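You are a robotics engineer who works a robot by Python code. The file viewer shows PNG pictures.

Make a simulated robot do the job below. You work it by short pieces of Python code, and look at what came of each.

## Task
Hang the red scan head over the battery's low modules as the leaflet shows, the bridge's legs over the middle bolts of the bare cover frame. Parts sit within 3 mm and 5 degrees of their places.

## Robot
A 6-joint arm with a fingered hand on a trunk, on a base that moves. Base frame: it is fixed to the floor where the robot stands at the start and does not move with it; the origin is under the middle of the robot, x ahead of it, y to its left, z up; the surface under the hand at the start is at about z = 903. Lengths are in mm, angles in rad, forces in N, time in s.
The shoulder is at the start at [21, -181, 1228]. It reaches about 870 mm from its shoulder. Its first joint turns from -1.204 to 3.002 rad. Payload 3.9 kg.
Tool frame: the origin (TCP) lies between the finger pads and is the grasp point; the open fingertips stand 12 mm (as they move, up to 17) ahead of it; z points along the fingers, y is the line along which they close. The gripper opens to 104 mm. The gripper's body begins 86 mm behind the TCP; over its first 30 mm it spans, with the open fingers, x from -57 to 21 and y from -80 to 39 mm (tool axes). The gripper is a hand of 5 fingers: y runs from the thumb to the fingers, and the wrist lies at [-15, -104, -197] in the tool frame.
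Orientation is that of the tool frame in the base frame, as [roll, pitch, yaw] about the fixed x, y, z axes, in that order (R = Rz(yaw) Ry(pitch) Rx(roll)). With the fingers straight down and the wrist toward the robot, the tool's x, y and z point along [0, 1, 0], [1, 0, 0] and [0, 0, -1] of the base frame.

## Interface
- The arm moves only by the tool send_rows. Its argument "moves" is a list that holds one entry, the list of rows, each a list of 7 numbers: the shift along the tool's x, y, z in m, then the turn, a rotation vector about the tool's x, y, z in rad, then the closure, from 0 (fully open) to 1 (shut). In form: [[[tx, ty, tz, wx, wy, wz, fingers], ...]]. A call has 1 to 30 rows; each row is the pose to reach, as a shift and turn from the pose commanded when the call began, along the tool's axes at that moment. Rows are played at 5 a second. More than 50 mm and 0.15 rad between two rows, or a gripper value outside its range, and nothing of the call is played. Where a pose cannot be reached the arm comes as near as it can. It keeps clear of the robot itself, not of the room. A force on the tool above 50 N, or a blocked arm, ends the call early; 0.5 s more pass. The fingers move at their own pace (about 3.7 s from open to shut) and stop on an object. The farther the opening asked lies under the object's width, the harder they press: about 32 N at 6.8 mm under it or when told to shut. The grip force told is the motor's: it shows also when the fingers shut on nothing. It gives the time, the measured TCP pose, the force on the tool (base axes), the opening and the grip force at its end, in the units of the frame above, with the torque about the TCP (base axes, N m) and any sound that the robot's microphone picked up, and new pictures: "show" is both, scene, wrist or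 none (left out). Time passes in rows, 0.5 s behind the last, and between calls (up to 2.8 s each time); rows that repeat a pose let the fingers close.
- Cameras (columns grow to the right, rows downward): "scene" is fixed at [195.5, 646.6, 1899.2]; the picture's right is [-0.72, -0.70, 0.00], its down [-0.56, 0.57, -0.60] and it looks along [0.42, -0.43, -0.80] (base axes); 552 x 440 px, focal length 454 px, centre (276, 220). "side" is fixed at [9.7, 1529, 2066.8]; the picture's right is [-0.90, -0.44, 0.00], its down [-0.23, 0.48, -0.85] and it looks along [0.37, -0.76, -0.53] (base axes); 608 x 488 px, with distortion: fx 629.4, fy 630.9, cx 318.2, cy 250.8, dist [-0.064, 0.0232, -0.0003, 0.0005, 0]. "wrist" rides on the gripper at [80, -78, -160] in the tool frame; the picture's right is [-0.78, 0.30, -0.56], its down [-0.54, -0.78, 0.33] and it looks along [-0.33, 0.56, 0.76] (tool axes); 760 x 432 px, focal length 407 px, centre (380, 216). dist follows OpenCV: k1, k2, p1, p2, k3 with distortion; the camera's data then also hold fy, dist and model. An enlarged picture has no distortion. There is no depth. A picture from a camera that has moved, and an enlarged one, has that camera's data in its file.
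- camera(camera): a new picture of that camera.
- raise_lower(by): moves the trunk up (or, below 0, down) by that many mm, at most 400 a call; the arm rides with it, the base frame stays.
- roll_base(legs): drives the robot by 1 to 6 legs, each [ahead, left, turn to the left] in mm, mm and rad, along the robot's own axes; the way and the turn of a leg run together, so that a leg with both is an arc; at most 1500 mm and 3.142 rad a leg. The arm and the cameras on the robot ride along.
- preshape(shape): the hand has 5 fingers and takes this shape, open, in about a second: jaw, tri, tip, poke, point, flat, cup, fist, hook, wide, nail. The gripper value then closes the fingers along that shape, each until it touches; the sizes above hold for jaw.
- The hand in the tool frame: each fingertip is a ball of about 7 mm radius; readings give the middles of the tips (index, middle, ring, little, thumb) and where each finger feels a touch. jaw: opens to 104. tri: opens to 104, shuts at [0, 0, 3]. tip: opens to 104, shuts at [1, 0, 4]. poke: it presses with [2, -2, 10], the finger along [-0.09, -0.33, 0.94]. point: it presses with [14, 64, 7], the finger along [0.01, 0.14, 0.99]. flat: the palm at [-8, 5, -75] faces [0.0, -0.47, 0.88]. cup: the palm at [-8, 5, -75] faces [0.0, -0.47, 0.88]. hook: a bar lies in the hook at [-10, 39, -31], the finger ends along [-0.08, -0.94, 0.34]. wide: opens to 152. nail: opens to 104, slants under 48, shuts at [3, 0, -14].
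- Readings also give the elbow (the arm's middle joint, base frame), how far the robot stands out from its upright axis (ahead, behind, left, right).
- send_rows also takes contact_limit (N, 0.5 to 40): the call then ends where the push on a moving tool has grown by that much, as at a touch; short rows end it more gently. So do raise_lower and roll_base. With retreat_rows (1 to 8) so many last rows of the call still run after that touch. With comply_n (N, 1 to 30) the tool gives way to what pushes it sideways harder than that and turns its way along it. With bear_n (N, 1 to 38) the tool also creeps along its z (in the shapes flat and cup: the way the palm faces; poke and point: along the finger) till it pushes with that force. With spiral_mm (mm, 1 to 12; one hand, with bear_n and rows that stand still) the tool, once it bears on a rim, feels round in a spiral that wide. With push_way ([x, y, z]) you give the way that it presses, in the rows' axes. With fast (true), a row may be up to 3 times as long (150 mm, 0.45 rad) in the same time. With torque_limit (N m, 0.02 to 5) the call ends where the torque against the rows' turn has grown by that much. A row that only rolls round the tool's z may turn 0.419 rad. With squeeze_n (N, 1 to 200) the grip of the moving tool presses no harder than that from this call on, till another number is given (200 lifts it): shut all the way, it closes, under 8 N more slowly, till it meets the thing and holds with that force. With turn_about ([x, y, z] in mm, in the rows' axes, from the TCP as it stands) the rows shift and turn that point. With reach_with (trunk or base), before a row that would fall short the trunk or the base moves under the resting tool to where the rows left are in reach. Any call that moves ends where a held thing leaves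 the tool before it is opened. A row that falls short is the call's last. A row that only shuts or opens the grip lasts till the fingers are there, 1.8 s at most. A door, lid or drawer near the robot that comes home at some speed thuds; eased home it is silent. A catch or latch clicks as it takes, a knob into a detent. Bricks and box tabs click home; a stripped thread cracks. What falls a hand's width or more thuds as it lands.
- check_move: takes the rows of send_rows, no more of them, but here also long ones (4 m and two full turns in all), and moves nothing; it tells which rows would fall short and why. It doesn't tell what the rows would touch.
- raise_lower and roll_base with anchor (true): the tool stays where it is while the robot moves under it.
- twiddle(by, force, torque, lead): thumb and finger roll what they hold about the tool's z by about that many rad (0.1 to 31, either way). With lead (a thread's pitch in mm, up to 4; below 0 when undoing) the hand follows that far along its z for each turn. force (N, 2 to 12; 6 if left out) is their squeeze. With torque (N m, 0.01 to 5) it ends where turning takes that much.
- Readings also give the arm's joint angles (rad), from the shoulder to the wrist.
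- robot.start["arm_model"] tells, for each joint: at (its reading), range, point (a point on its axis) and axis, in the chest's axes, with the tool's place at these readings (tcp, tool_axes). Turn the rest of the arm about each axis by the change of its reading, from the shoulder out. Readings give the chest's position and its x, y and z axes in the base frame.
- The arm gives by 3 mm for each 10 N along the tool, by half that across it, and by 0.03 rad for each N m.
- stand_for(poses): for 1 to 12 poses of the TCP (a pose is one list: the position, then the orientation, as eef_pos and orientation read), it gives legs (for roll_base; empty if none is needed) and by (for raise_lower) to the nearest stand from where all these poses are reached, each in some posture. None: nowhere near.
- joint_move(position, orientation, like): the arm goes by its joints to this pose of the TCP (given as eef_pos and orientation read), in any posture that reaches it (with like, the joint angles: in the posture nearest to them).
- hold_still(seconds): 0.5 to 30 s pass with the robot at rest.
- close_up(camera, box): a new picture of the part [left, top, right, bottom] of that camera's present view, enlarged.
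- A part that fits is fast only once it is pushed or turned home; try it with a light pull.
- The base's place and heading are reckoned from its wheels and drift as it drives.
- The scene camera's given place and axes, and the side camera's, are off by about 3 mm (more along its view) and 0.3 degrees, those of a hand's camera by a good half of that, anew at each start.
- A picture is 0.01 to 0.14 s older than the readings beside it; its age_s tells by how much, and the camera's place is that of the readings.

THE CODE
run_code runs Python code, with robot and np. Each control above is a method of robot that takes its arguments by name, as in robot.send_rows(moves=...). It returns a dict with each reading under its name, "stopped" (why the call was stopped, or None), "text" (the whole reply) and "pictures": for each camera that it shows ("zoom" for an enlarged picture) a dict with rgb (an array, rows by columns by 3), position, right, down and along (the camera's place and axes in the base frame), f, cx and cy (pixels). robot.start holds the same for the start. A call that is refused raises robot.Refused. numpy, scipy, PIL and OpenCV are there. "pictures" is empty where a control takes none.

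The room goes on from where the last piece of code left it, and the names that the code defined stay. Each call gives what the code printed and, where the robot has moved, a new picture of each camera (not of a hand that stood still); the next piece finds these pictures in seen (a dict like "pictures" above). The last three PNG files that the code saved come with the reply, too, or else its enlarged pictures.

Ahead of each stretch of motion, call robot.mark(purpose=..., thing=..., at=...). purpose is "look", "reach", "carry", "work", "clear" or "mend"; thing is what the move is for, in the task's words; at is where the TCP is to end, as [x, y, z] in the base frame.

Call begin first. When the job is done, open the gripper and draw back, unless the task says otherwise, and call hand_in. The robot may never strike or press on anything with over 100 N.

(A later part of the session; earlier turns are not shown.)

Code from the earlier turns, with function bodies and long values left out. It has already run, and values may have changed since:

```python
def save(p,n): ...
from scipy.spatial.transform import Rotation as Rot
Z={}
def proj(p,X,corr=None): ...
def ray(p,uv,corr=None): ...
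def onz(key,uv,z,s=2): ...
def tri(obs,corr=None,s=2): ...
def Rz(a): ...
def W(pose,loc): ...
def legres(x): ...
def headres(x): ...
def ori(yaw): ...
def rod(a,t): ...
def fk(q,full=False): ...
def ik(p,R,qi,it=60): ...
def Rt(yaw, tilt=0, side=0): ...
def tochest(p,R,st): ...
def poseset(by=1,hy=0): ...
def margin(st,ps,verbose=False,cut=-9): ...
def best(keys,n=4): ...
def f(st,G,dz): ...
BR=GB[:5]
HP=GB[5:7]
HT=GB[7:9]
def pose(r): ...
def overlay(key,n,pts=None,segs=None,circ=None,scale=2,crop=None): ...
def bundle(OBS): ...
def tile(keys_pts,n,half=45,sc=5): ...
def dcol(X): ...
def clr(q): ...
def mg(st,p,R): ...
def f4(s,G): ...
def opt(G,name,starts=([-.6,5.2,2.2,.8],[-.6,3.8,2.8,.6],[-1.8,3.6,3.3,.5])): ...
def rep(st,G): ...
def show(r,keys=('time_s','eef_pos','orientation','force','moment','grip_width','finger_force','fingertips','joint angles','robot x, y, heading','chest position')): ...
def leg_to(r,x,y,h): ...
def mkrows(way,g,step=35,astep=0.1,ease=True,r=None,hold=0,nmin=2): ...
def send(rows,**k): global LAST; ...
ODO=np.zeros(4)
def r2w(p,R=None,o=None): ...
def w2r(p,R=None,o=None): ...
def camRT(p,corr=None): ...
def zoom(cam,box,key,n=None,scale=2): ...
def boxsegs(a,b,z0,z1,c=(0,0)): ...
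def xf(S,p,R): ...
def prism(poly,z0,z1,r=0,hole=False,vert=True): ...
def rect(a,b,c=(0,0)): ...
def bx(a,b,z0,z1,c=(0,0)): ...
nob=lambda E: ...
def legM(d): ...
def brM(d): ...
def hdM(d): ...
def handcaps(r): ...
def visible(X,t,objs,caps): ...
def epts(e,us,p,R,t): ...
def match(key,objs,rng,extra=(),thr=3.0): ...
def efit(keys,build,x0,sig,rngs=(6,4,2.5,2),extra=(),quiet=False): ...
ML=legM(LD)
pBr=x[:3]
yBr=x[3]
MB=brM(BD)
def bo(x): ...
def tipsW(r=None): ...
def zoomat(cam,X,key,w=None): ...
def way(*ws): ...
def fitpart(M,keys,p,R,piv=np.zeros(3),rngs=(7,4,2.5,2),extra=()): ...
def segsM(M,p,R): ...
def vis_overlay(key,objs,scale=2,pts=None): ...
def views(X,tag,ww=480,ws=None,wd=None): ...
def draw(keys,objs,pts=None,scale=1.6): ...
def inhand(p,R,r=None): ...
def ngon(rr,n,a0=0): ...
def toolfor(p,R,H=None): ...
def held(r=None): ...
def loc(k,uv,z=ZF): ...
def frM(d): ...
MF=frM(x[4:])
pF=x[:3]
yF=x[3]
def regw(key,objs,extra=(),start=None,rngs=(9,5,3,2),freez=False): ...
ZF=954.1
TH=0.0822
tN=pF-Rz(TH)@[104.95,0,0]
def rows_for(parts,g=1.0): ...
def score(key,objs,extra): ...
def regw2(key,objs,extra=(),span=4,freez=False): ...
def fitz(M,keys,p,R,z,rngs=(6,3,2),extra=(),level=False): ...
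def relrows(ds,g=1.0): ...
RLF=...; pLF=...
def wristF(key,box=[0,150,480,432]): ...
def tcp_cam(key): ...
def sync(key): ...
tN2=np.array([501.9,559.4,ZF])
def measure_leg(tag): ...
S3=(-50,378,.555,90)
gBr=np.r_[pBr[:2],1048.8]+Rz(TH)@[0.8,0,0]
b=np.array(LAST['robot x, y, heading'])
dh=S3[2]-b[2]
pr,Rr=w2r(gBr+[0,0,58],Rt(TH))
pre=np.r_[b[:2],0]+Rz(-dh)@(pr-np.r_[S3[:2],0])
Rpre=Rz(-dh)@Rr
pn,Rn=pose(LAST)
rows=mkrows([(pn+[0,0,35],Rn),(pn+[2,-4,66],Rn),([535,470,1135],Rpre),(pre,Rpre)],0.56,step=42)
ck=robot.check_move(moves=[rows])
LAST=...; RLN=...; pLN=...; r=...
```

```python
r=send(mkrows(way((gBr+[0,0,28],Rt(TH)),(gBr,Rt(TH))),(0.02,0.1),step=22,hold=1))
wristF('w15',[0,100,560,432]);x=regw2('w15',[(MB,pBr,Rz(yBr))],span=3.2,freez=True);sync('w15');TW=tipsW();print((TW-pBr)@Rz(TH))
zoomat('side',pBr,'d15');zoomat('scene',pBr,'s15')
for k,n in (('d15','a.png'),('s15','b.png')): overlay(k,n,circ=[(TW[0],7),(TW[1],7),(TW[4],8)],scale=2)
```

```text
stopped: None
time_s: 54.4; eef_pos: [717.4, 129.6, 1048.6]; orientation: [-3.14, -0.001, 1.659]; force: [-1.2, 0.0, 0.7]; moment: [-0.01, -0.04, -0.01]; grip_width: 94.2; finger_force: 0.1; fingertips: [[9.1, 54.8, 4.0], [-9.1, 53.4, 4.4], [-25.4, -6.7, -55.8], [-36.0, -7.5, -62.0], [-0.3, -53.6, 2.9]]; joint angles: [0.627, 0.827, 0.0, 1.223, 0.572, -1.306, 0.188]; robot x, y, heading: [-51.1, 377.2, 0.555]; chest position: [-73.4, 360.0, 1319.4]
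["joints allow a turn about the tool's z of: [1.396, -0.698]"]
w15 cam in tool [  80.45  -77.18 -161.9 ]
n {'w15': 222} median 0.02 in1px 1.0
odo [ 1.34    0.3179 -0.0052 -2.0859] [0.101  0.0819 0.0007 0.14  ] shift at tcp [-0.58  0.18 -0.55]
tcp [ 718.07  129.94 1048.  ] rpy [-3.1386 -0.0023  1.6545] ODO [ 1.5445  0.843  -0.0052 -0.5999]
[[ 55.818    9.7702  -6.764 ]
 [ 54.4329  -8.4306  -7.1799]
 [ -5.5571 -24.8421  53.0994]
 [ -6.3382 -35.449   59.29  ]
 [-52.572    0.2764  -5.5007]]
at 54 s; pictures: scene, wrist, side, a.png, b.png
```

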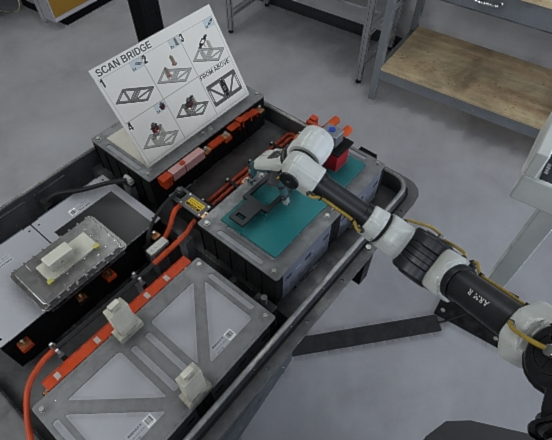

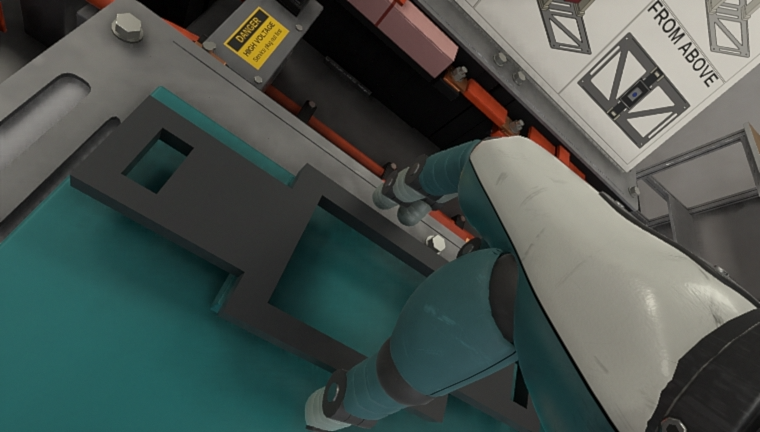

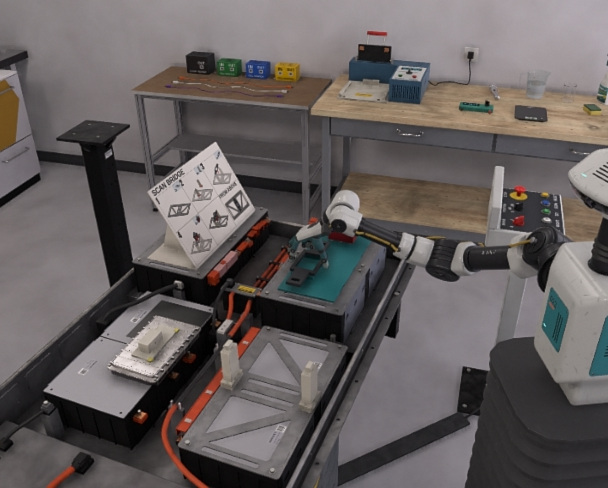

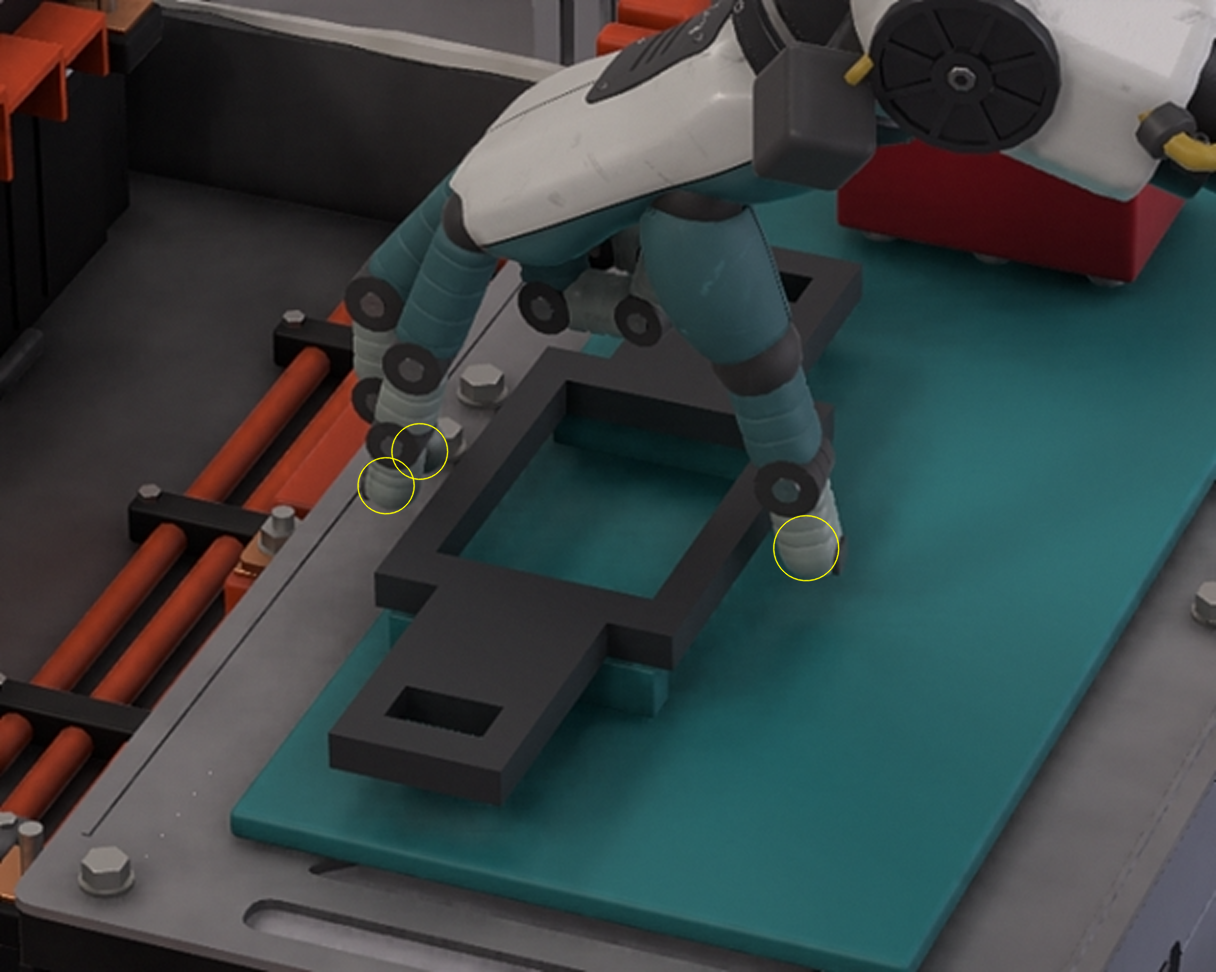

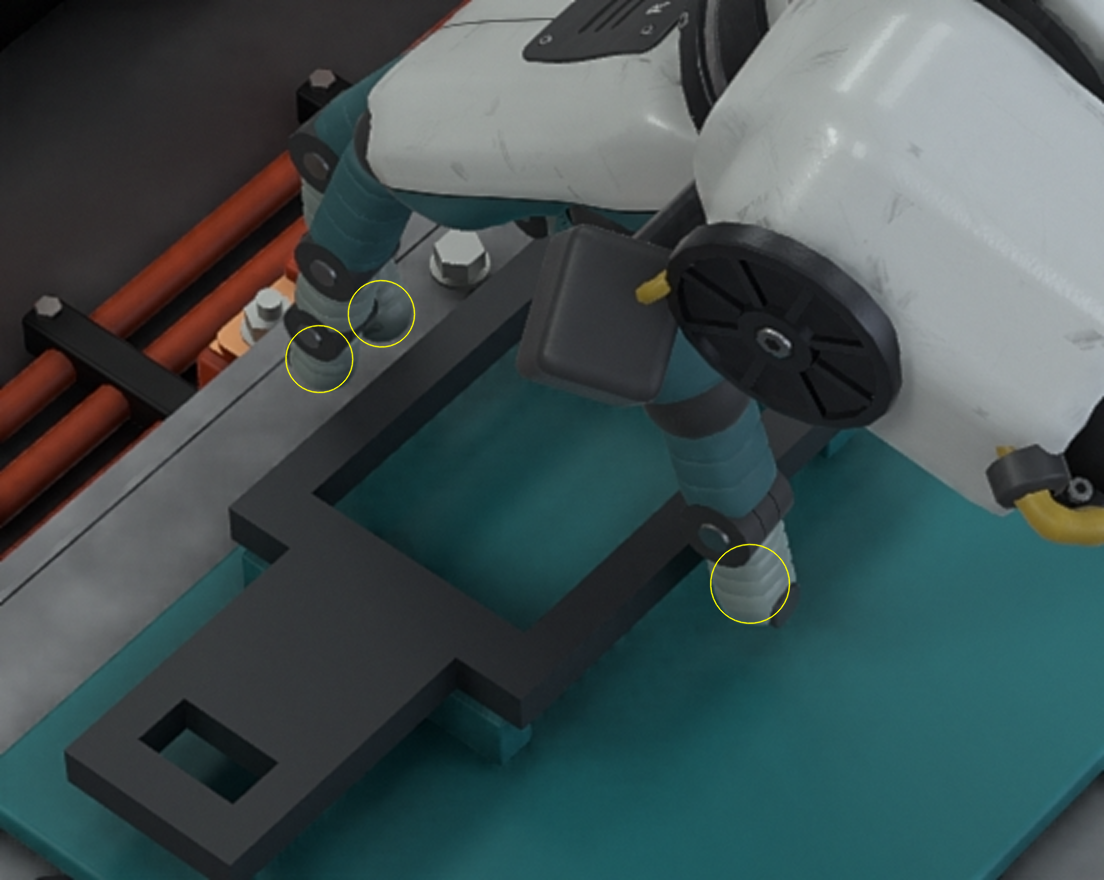

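```python
r=send([[0,0,-0.0008,0,0,0,1.0]]*3,squeeze_n=20)
wristF('w16',[0,100,560,432]);zoomat('side',pBr,'d16');zoomat('scene',pBr,'s16')
pb,Rb=fitpart(MB,['s16','d16'],pBr,Rz(yBr))
x=regw2('w16',[(MB,pb,Rb)],span=3.2,freez=True);sync('w16');HOLD=inhand(pb,Rb);print(HOLD)
draw(['w16','d16'],[(MB,pb,Rb)])
```

```text
stopped: None
time_s: 56.5; eef_pos: [718.0, 129.6, 1050.7]; orientation: [-3.137, -0.001, 1.657]; force: [0.0, -0.6, 0.3]; moment: [-0.01, 0.02, 0.02]; grip_width: 74.7; finger_force: 20.2; fingertips: [[8.6, 42.6, 4.9], [-8.9, 43.8, 3.7], [-24.8, -7.2, -62.9], [-36.1, -6.9, -70.0], [-0.1, -45.2, 2.4]]; joint angles: [0.632, 0.827, 0.0, 1.22, 0.572, -1.307, 0.185]; robot x, y, heading: [-51.1, 377.2, 0.555]; chest position: [-73.2, 360.0, 1319.4]
['mean force: [-0.14, 0.06, -0.15]', 'touch: [[7.9, 37.8, 4.1], [-9.4, 37.7, 3.8], -, -, [-0.2, -39.6, 3.4]]', "joints allow a turn about the tool's z of: [1.396, -0.698]"]
w16 cam in tool [  79.62  -76.97 -158.87]
n {'s16': 200, 'd16': 272} median 0.24 in1px 0.99
pos [ 716.95  129.14 1050.72] rpy deg [ 0.07 -0.08 94.68] sd [0.1  0.12 0.14] [0.06 0.11 0.05]
n {'w16': 212} median 0.25 in1px 1.0
odo [ 0.0158  0.8239 -0.0053 -0.8113] [0.105  0.0847 0.0008 0.1462] shift at tcp [-1.55 -0.03 -0.21]
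tcp [ 718.44  129.61 1048.79] rpy [-3.1403 -0.0012  1.6536] ODO [ 1.3388  0.5252 -0.0053 -1.9099]
(array([-0.3501, -1.5243, -1.9194]), array([[ 1.    , -0.0008, -0.0004],
       [-0.0008, -1.    , -0.0033],
       [-0.0004,  0.0033, -1.    ]]))
at 57 s; pictures: scene, wrist, side, a.png, b.png
```

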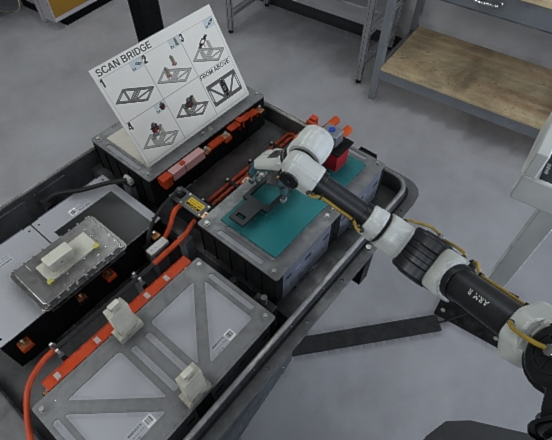

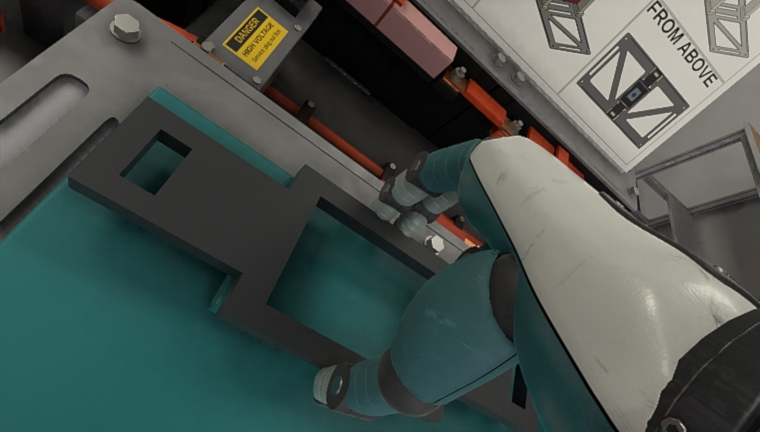

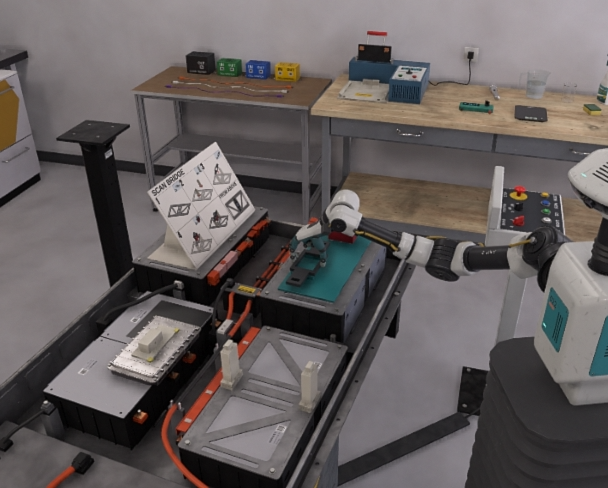

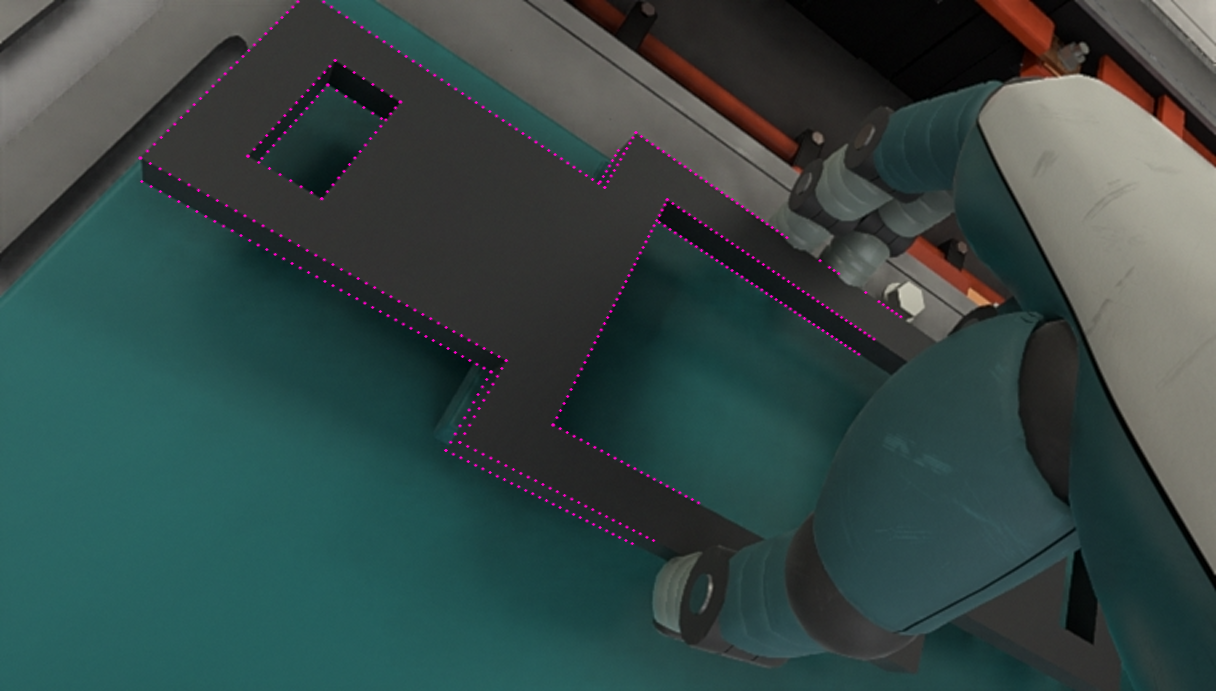

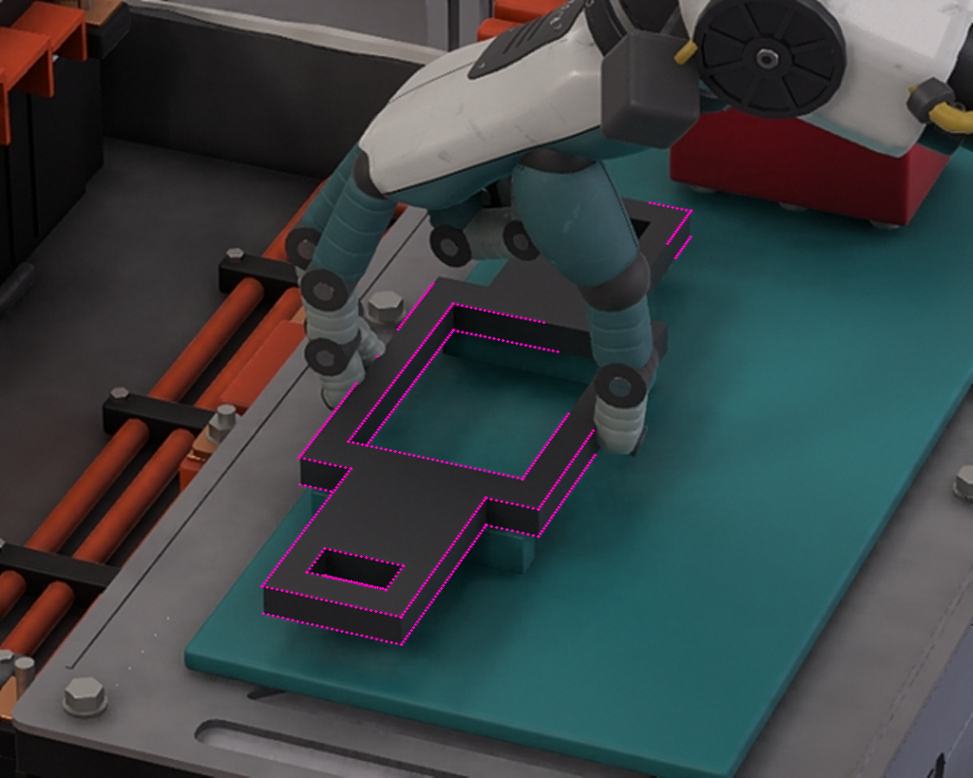

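```python
topF=np.r_[711.45,576.5,1079.5];topN=np.r_[501.88,558.9,1079.5]
cB=(topF+topN)/2;yT=np.arctan2(*(topF-topN)[[1,0]])+np.pi;print(cB,np.degrees(yT))
ZB=ZF+110.3+10
pe,Re=toolfor(np.r_[cB[:2],1103],Rz(yT));pn,Rn=r2w(*pose(LAST))
rows=mkrows(way((pn+[0,1,25],Rn),(pn+[-3,45,62],Rz(.12)@Rn),([690,350,1130],Rz(.85)@Rn),(pe+[8,-25,22],Rz(-.03)@Re),(pe,Re)),1.0,step=32,astep=0.11,hold=1)
ck=robot.check_move(moves=[rows]);print(len(rows),ck['text'])
LEGS=[(ML,pLF,RLF),(ML,pLN,RLN)]
def measure_br(tag):
    pb,Rb=held();print('pred',pb,Rot.from_matrix(Rb).as_euler('xyz',degrees=True))
    wristF('w'+tag,[0,100,580,432]);zoomat('side',pb+[0,0,-10],'d'+tag,125);zoomat('scene',pb+[0,0,-5],'s'+tag,150)
    zoomat('scene',topF+[-30,0,0],'sF'+tag);zoomat('scene',topN+[30,0,0],'sN'+tag)
    ks=['s'+tag,'d'+tag,'sF'+tag,'sN'+tag]
    pb,Rb=fitpart(MB,ks,pb,Rb,rngs=(10,6,3,2),extra=LEGS)
    for s,t in ((-1,topF),(1,topN)): print('hole bottom - tenon top',((pb+Rb@[s*105.06,0,-10]-t)@Rz(TH)).round(2))
    draw(['w'+tag,'s'+tag,'d'+tag],[(MB,pb,Rb)]+LEGS,scale=2);return pb,Rb
if ck['text'].startswith('every row'):
    robot.mark(purpose='carry',thing="bridge",at=[float(v) for v in w2r(pe-[0,0,1103-ZB])])
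    r=send(rows);pb,Rb=measure_br('17')
```

```text
[ 606.665  567.7   1079.5  ] 184.8005200008577
20 every row is in reach
fingertips at the last pose, as now bent (base frame): [[591.0, 610.0, 1098.0], [608.0, 612.0, 1098.0], [628.0, 564.0, 1166.0], [639.0, 565.0, 1172.0], [606.0, 524.0, 1100.0]]
stopped: None
time_s: 60.8; eef_pos: [603.0, 568.5, 1104.4]; orientation: [-3.141, 0.007, -3.054]; force: [-0.7, -0.6, -1.1]; moment: [0.01, -0.04, 0.0]; grip_width: 74.7; finger_force: 20.1; fingertips: [[7.8, 41.0, 4.2], [-8.9, 43.8, 3.7], [-25.3, -4.9, -65.9], [-37.5, -5.8, -70.3], [-0.1, -45.2, 2.4]]; joint angles: [1.175, 0.089, 0.0, 0.887, 0.63, -1.731, -0.974]; robot x, y, heading: [-51.1, 377.2, 0.555]; chest position: [-72.3, 362.3, 1319.3]
['touch: [[8.8, 37.7, 4.0], [-9.4, 38.6, 4.0], -, -, [0.1, -39.7, 3.3]]', "joints allow a turn about the tool's z of: [2.618, -0.175]"]
pred [ 606.2217  567.6211 1104.4128] [  -0.1547    0.3763 -175.2383]
w17 cam in tool [  77.7   -75.69 -159.5 ]
n {'s17': 229, 'd17': 316, 'sF17': 47, 'sN17': 200} median 0.25 in1px 0.97
pos [ 605.9   569.79 1104.3 ] rpy deg [  -0.35    0.2  -175.24] sd [0.05 0.05 0.07] [0.09 0.06 0.04]
hole bottom - tenon top [-0.65  2.13 15.17]
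hole bottom - tenon top [-0.46  2.29 14.43]
at 61 s; pictures: scene, wrist, side, a.png, b.png, c.png
```

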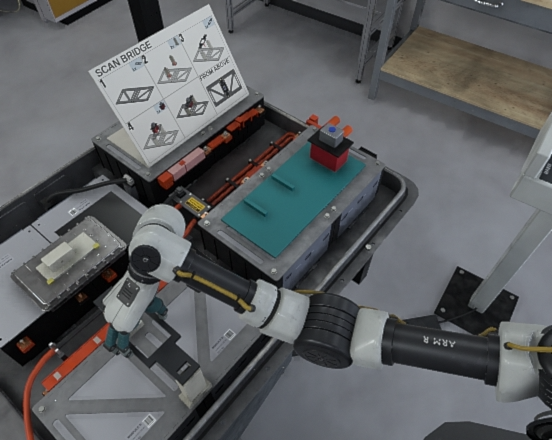

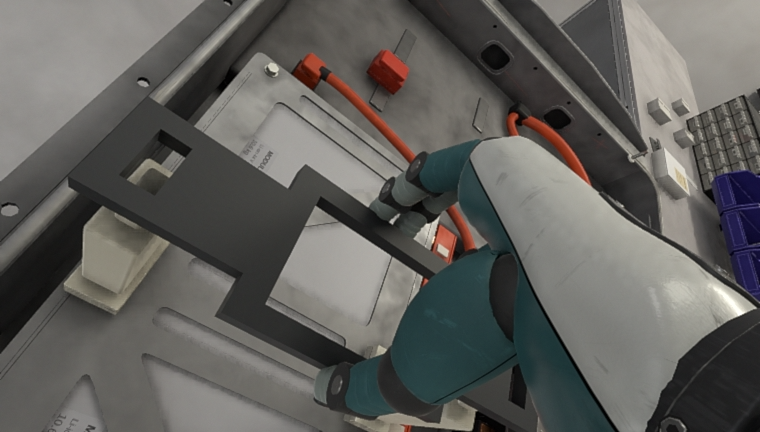

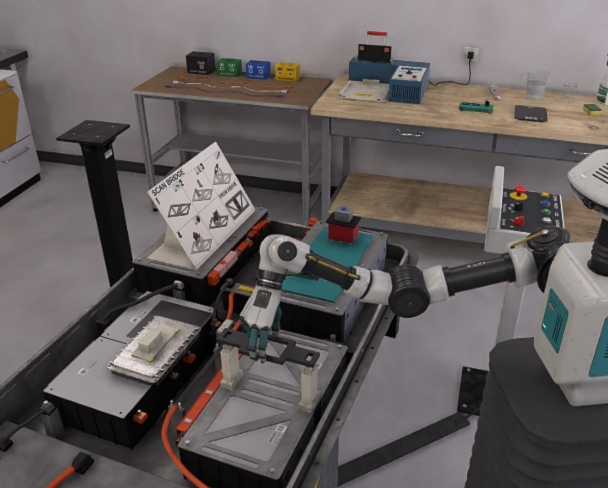

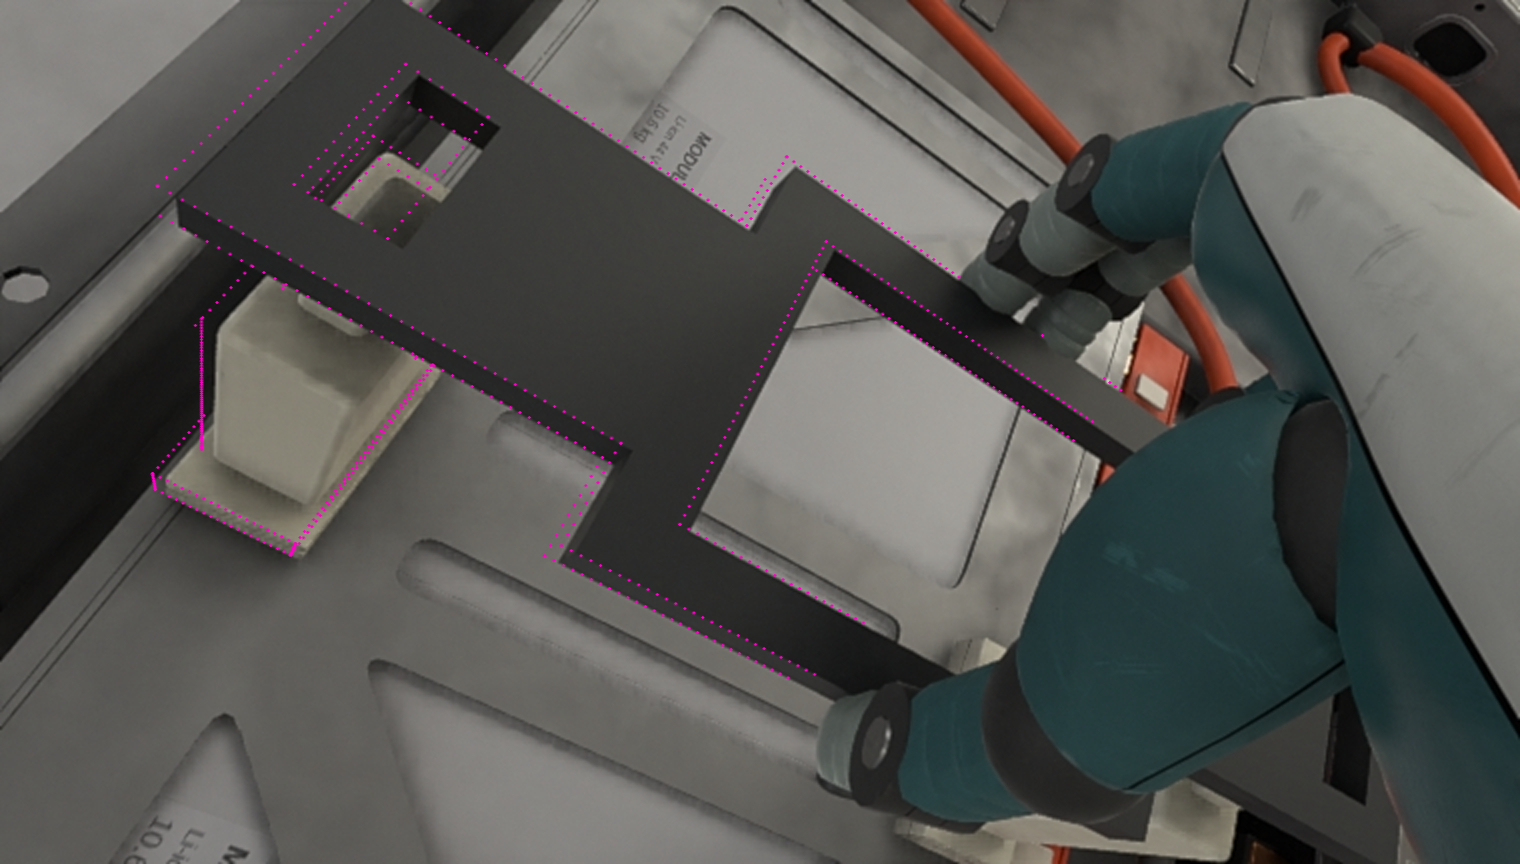

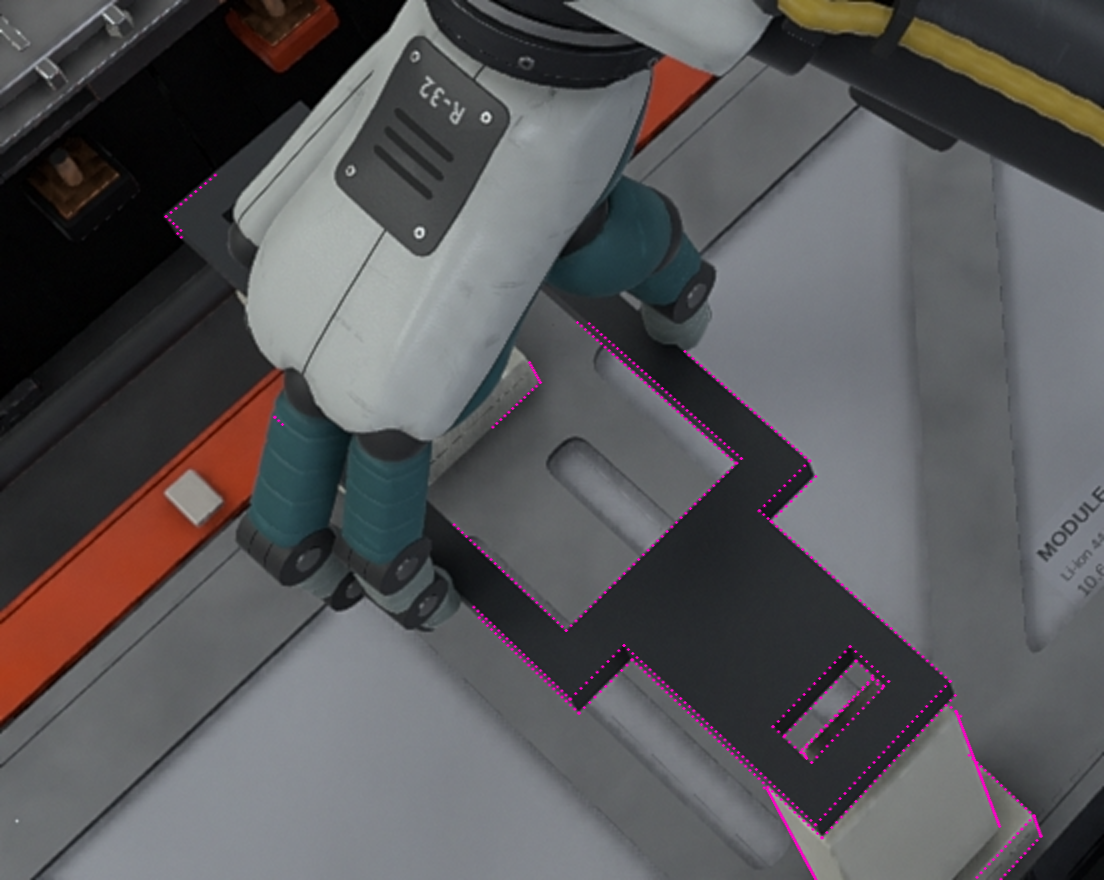

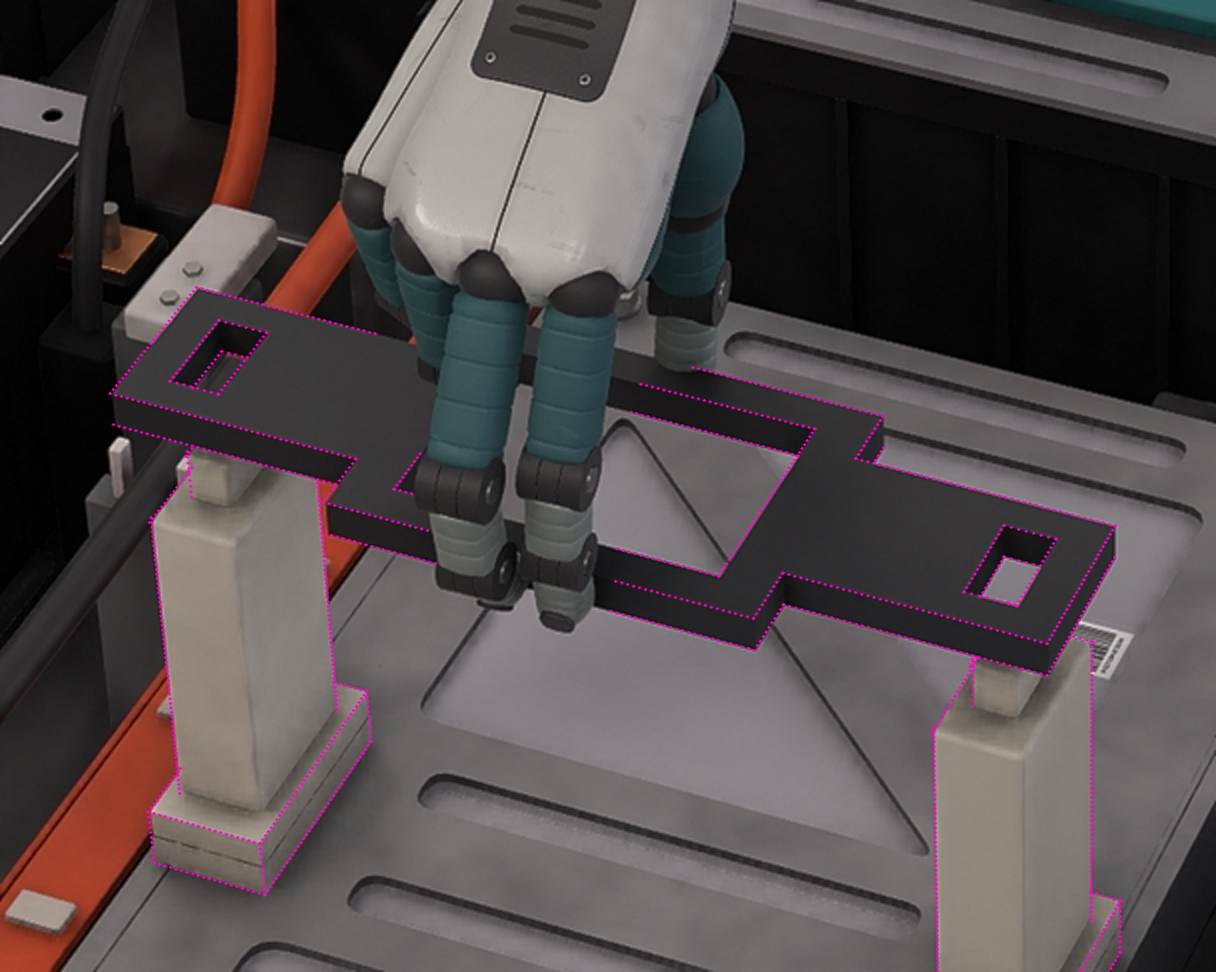

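```python
HOLD=inhand(pb,Rb)
rows=rows_for([(np.r_[cB[:2],1089.5+h],Rz(yT)) for h in (11.5,7,4,2.5,2.5)])
r=send(rows,contact_limit=4);pb,Rb=measure_br('18')
```

```text
stopped: None
time_s: 62.0; eef_pos: [603.5, 567.4, 1091.4]; orientation: [-3.132, 0.003, -3.052]; force: [-0.4, 0.3, -1.2]; moment: [0.0, 0.0, -0.07]; grip_width: 74.7; finger_force: 20.3; fingertips: [[7.8, 41.0, 4.2], [-8.9, 43.8, 3.7], [-25.3, -4.9, -65.9], [-37.5, -5.8, -70.3], [-0.1, -45.2, 2.4]]; joint angles: [1.157, 0.089, 0.0, 0.881, 0.621, -1.721, -0.986]; robot x, y, heading: [-51.1, 377.2, 0.555]; chest position: [-72.4, 362.3, 1319.3]
['touch: [[7.3, 37.7, 4.4], [-9.0, 37.8, 3.6], -, -, [0.1, -40.3, 2.8]]', "joints allow a turn about the tool's z of: [2.618, -0.175]"]
pred [ 606.3991  568.7067 1091.2935] [   0.1698   -0.0266 -175.131 ]
w18 cam in tool [  79.74  -77.56 -159.7 ]
n {'s18': 222, 'd18': 315, 'sF18': 33, 'sN18': 206} median 0.25 in1px 0.98
pos [ 605.53  567.06 1092.05] rpy deg [   0.27    0.01 -175.27] sd [0.05 0.05 0.07] [0.1  0.05 0.04]
hole bottom - tenon top [-1.27 -0.71  2.58]
hole bottom - tenon top [-1.09 -0.47  2.53]
at 62 s; pictures: scene, wrist, side, a.png, b.png, c.png
```

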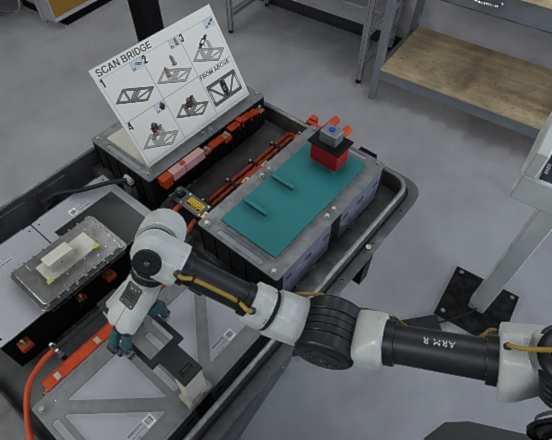

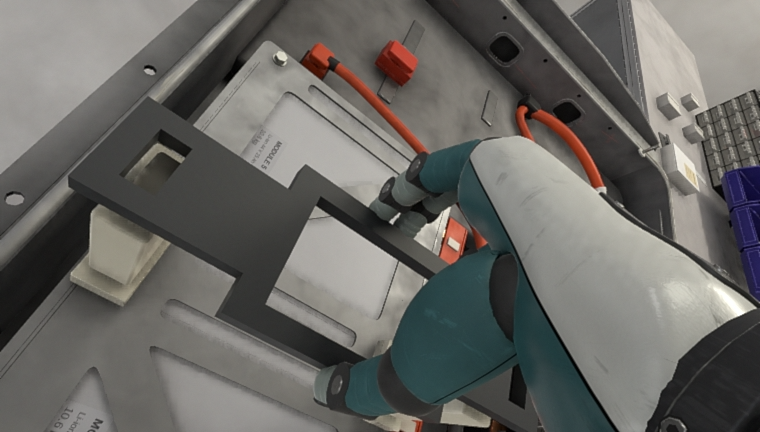

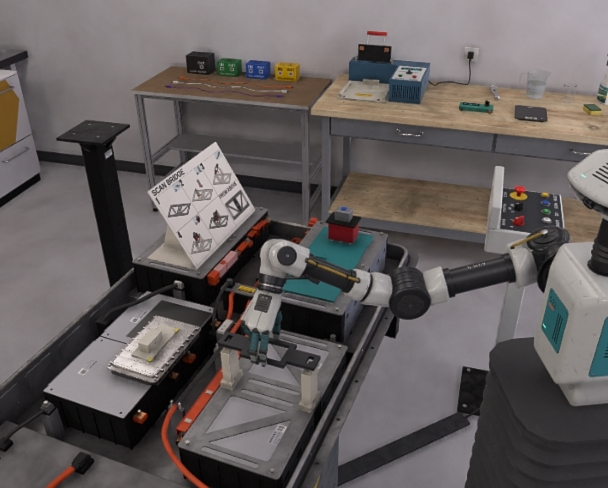

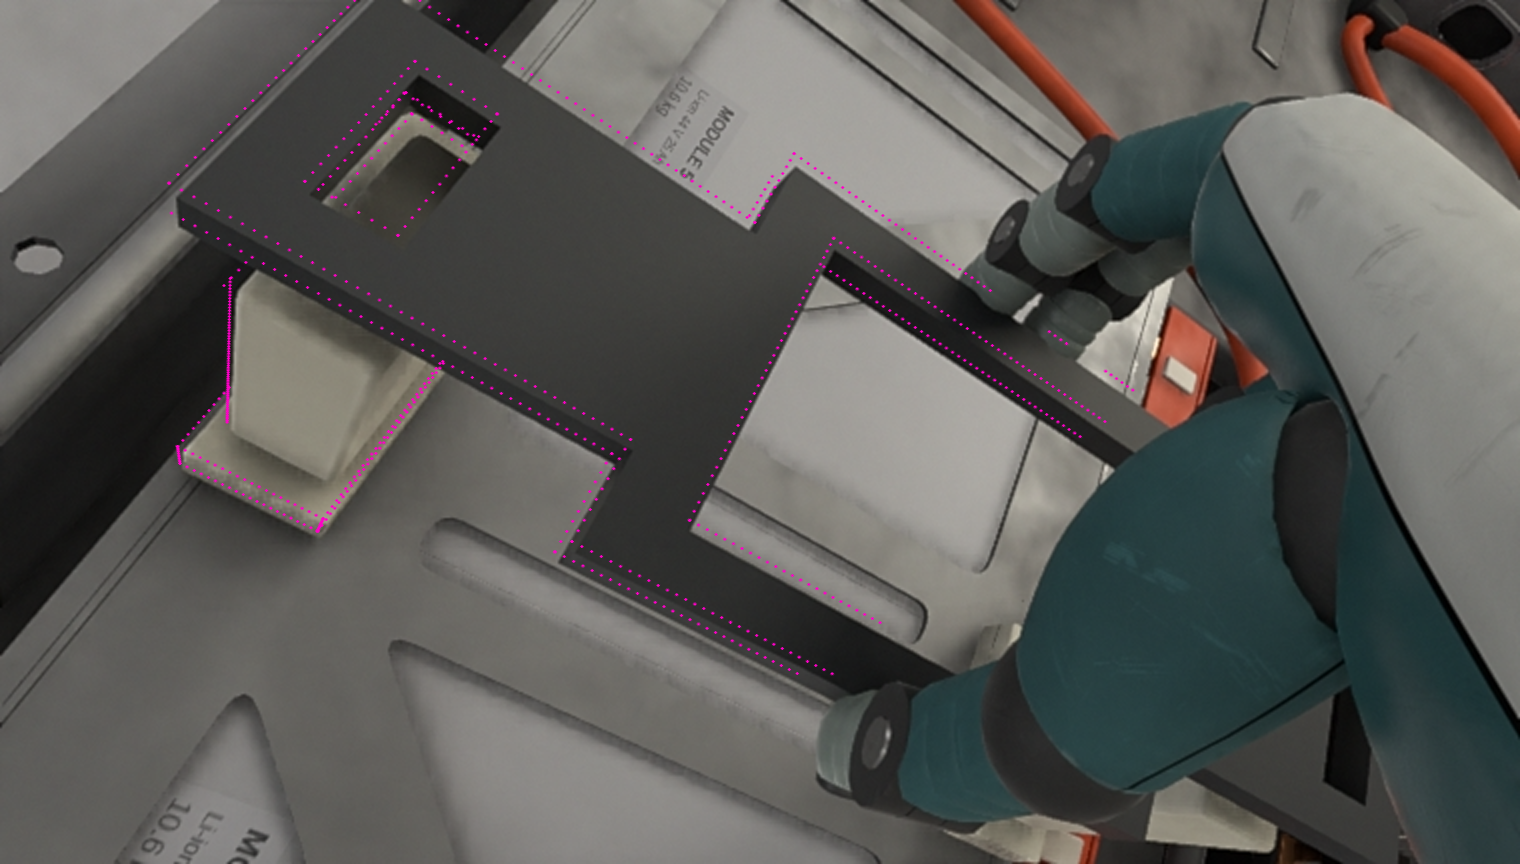

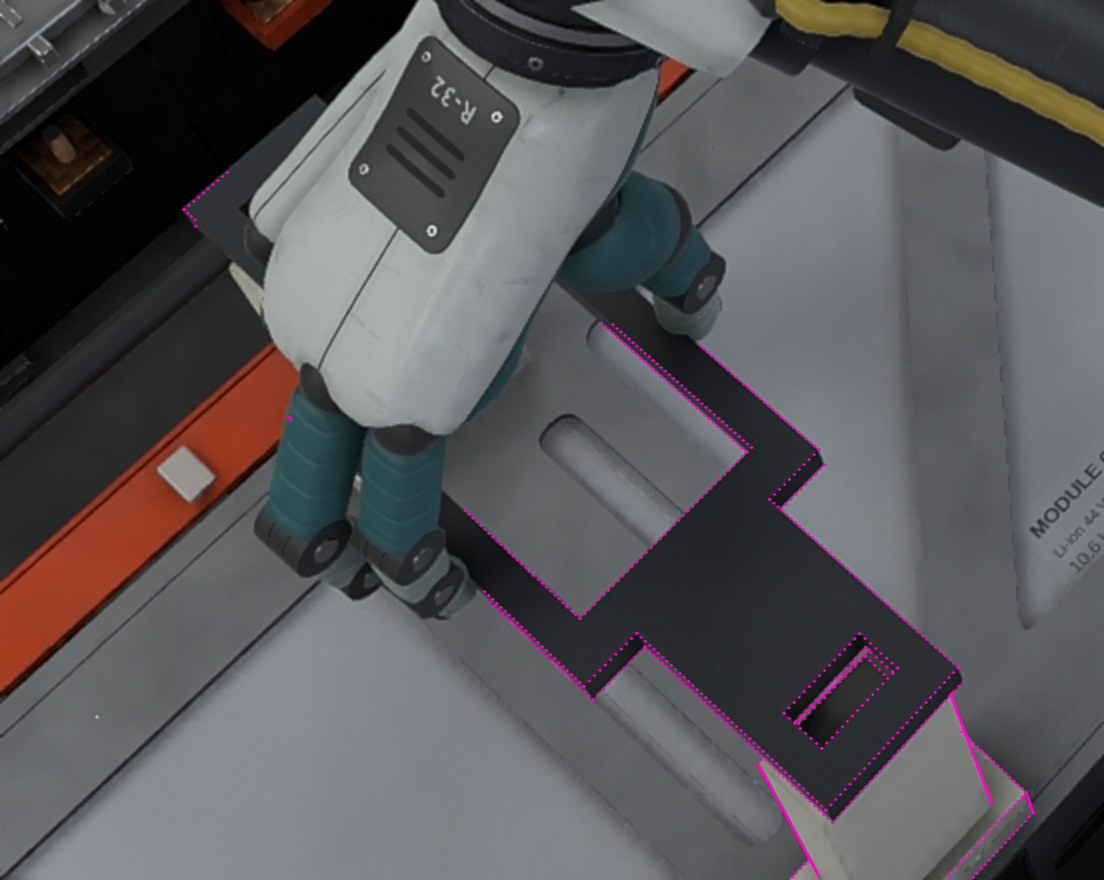

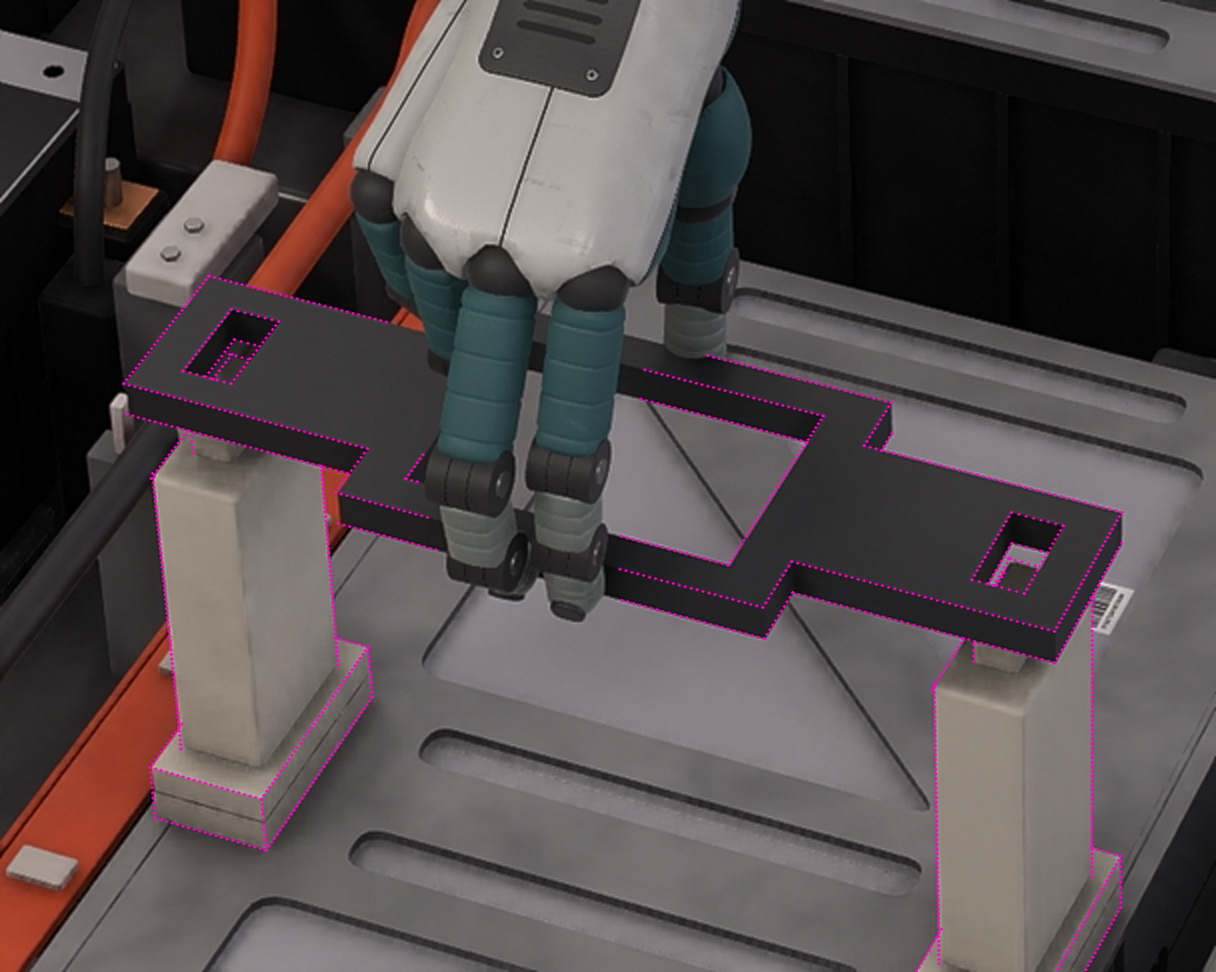

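```python
d=(cB-pb)[:2]*0.9;print(d)
r=send(relrows([(d[0],d[1],-h) for h in (0.4,1.2,2.3,3.5,5,7,9.5,12,14.5,16.5,18.2)]),contact_limit=3)
HOLD=inhand(pb,Rb,Z['s18']['read']);pb,Rb=measure_br('19')
```

```text
[1.02   0.5757]
stopped: None
time_s: 64.7; eef_pos: [604.0, 567.3, 1073.4]; orientation: [-3.132, 0.004, -3.052]; force: [-0.2, -0.8, -2.3]; moment: [-0.01, -0.03, 0.01]; grip_width: 74.7; finger_force: 20.0; fingertips: [[7.8, 41.0, 4.2], [-8.9, 43.8, 3.7], [-25.3, -4.9, -65.9], [-37.5, -5.8, -70.3], [-0.1, -45.2, 2.4]]; joint angles: [1.136, 0.087, 0.0, 0.864, 0.62, -1.688, -1.007]; robot x, y, heading: [-51.1, 377.2, 0.555]; chest position: [-72.3, 362.3, 1319.3]
['touch: [[8.3, 38.5, 4.0], [-9.2, 37.9, 3.9], -, -, [0.2, -40.1, 3.0]]', "joints allow a turn about the tool's z of: [2.618, -0.175]"]
pred [ 606.0285  566.9575 1074.0522] [   0.2667    0.0702 -175.2655]
w19 cam in tool [  80.23  -77.01 -160.79]
n {'s19': 215, 'd19': 289, 'sF19': 27, 'sN19': 204} median 0.24 in1px 0.96
pos [ 606.21  567.63 1074.27] rpy deg [   0.27    0.21 -175.17] sd [0.05 0.05 0.08] [0.1  0.06 0.04]
hole bottom - tenon top [ -0.51  -0.03 -14.85]
hole bottom - tenon top [ -0.33  -0.14 -15.62]
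at 65 s; pictures: scene, wrist, side, a.png, b.png, c.png
```

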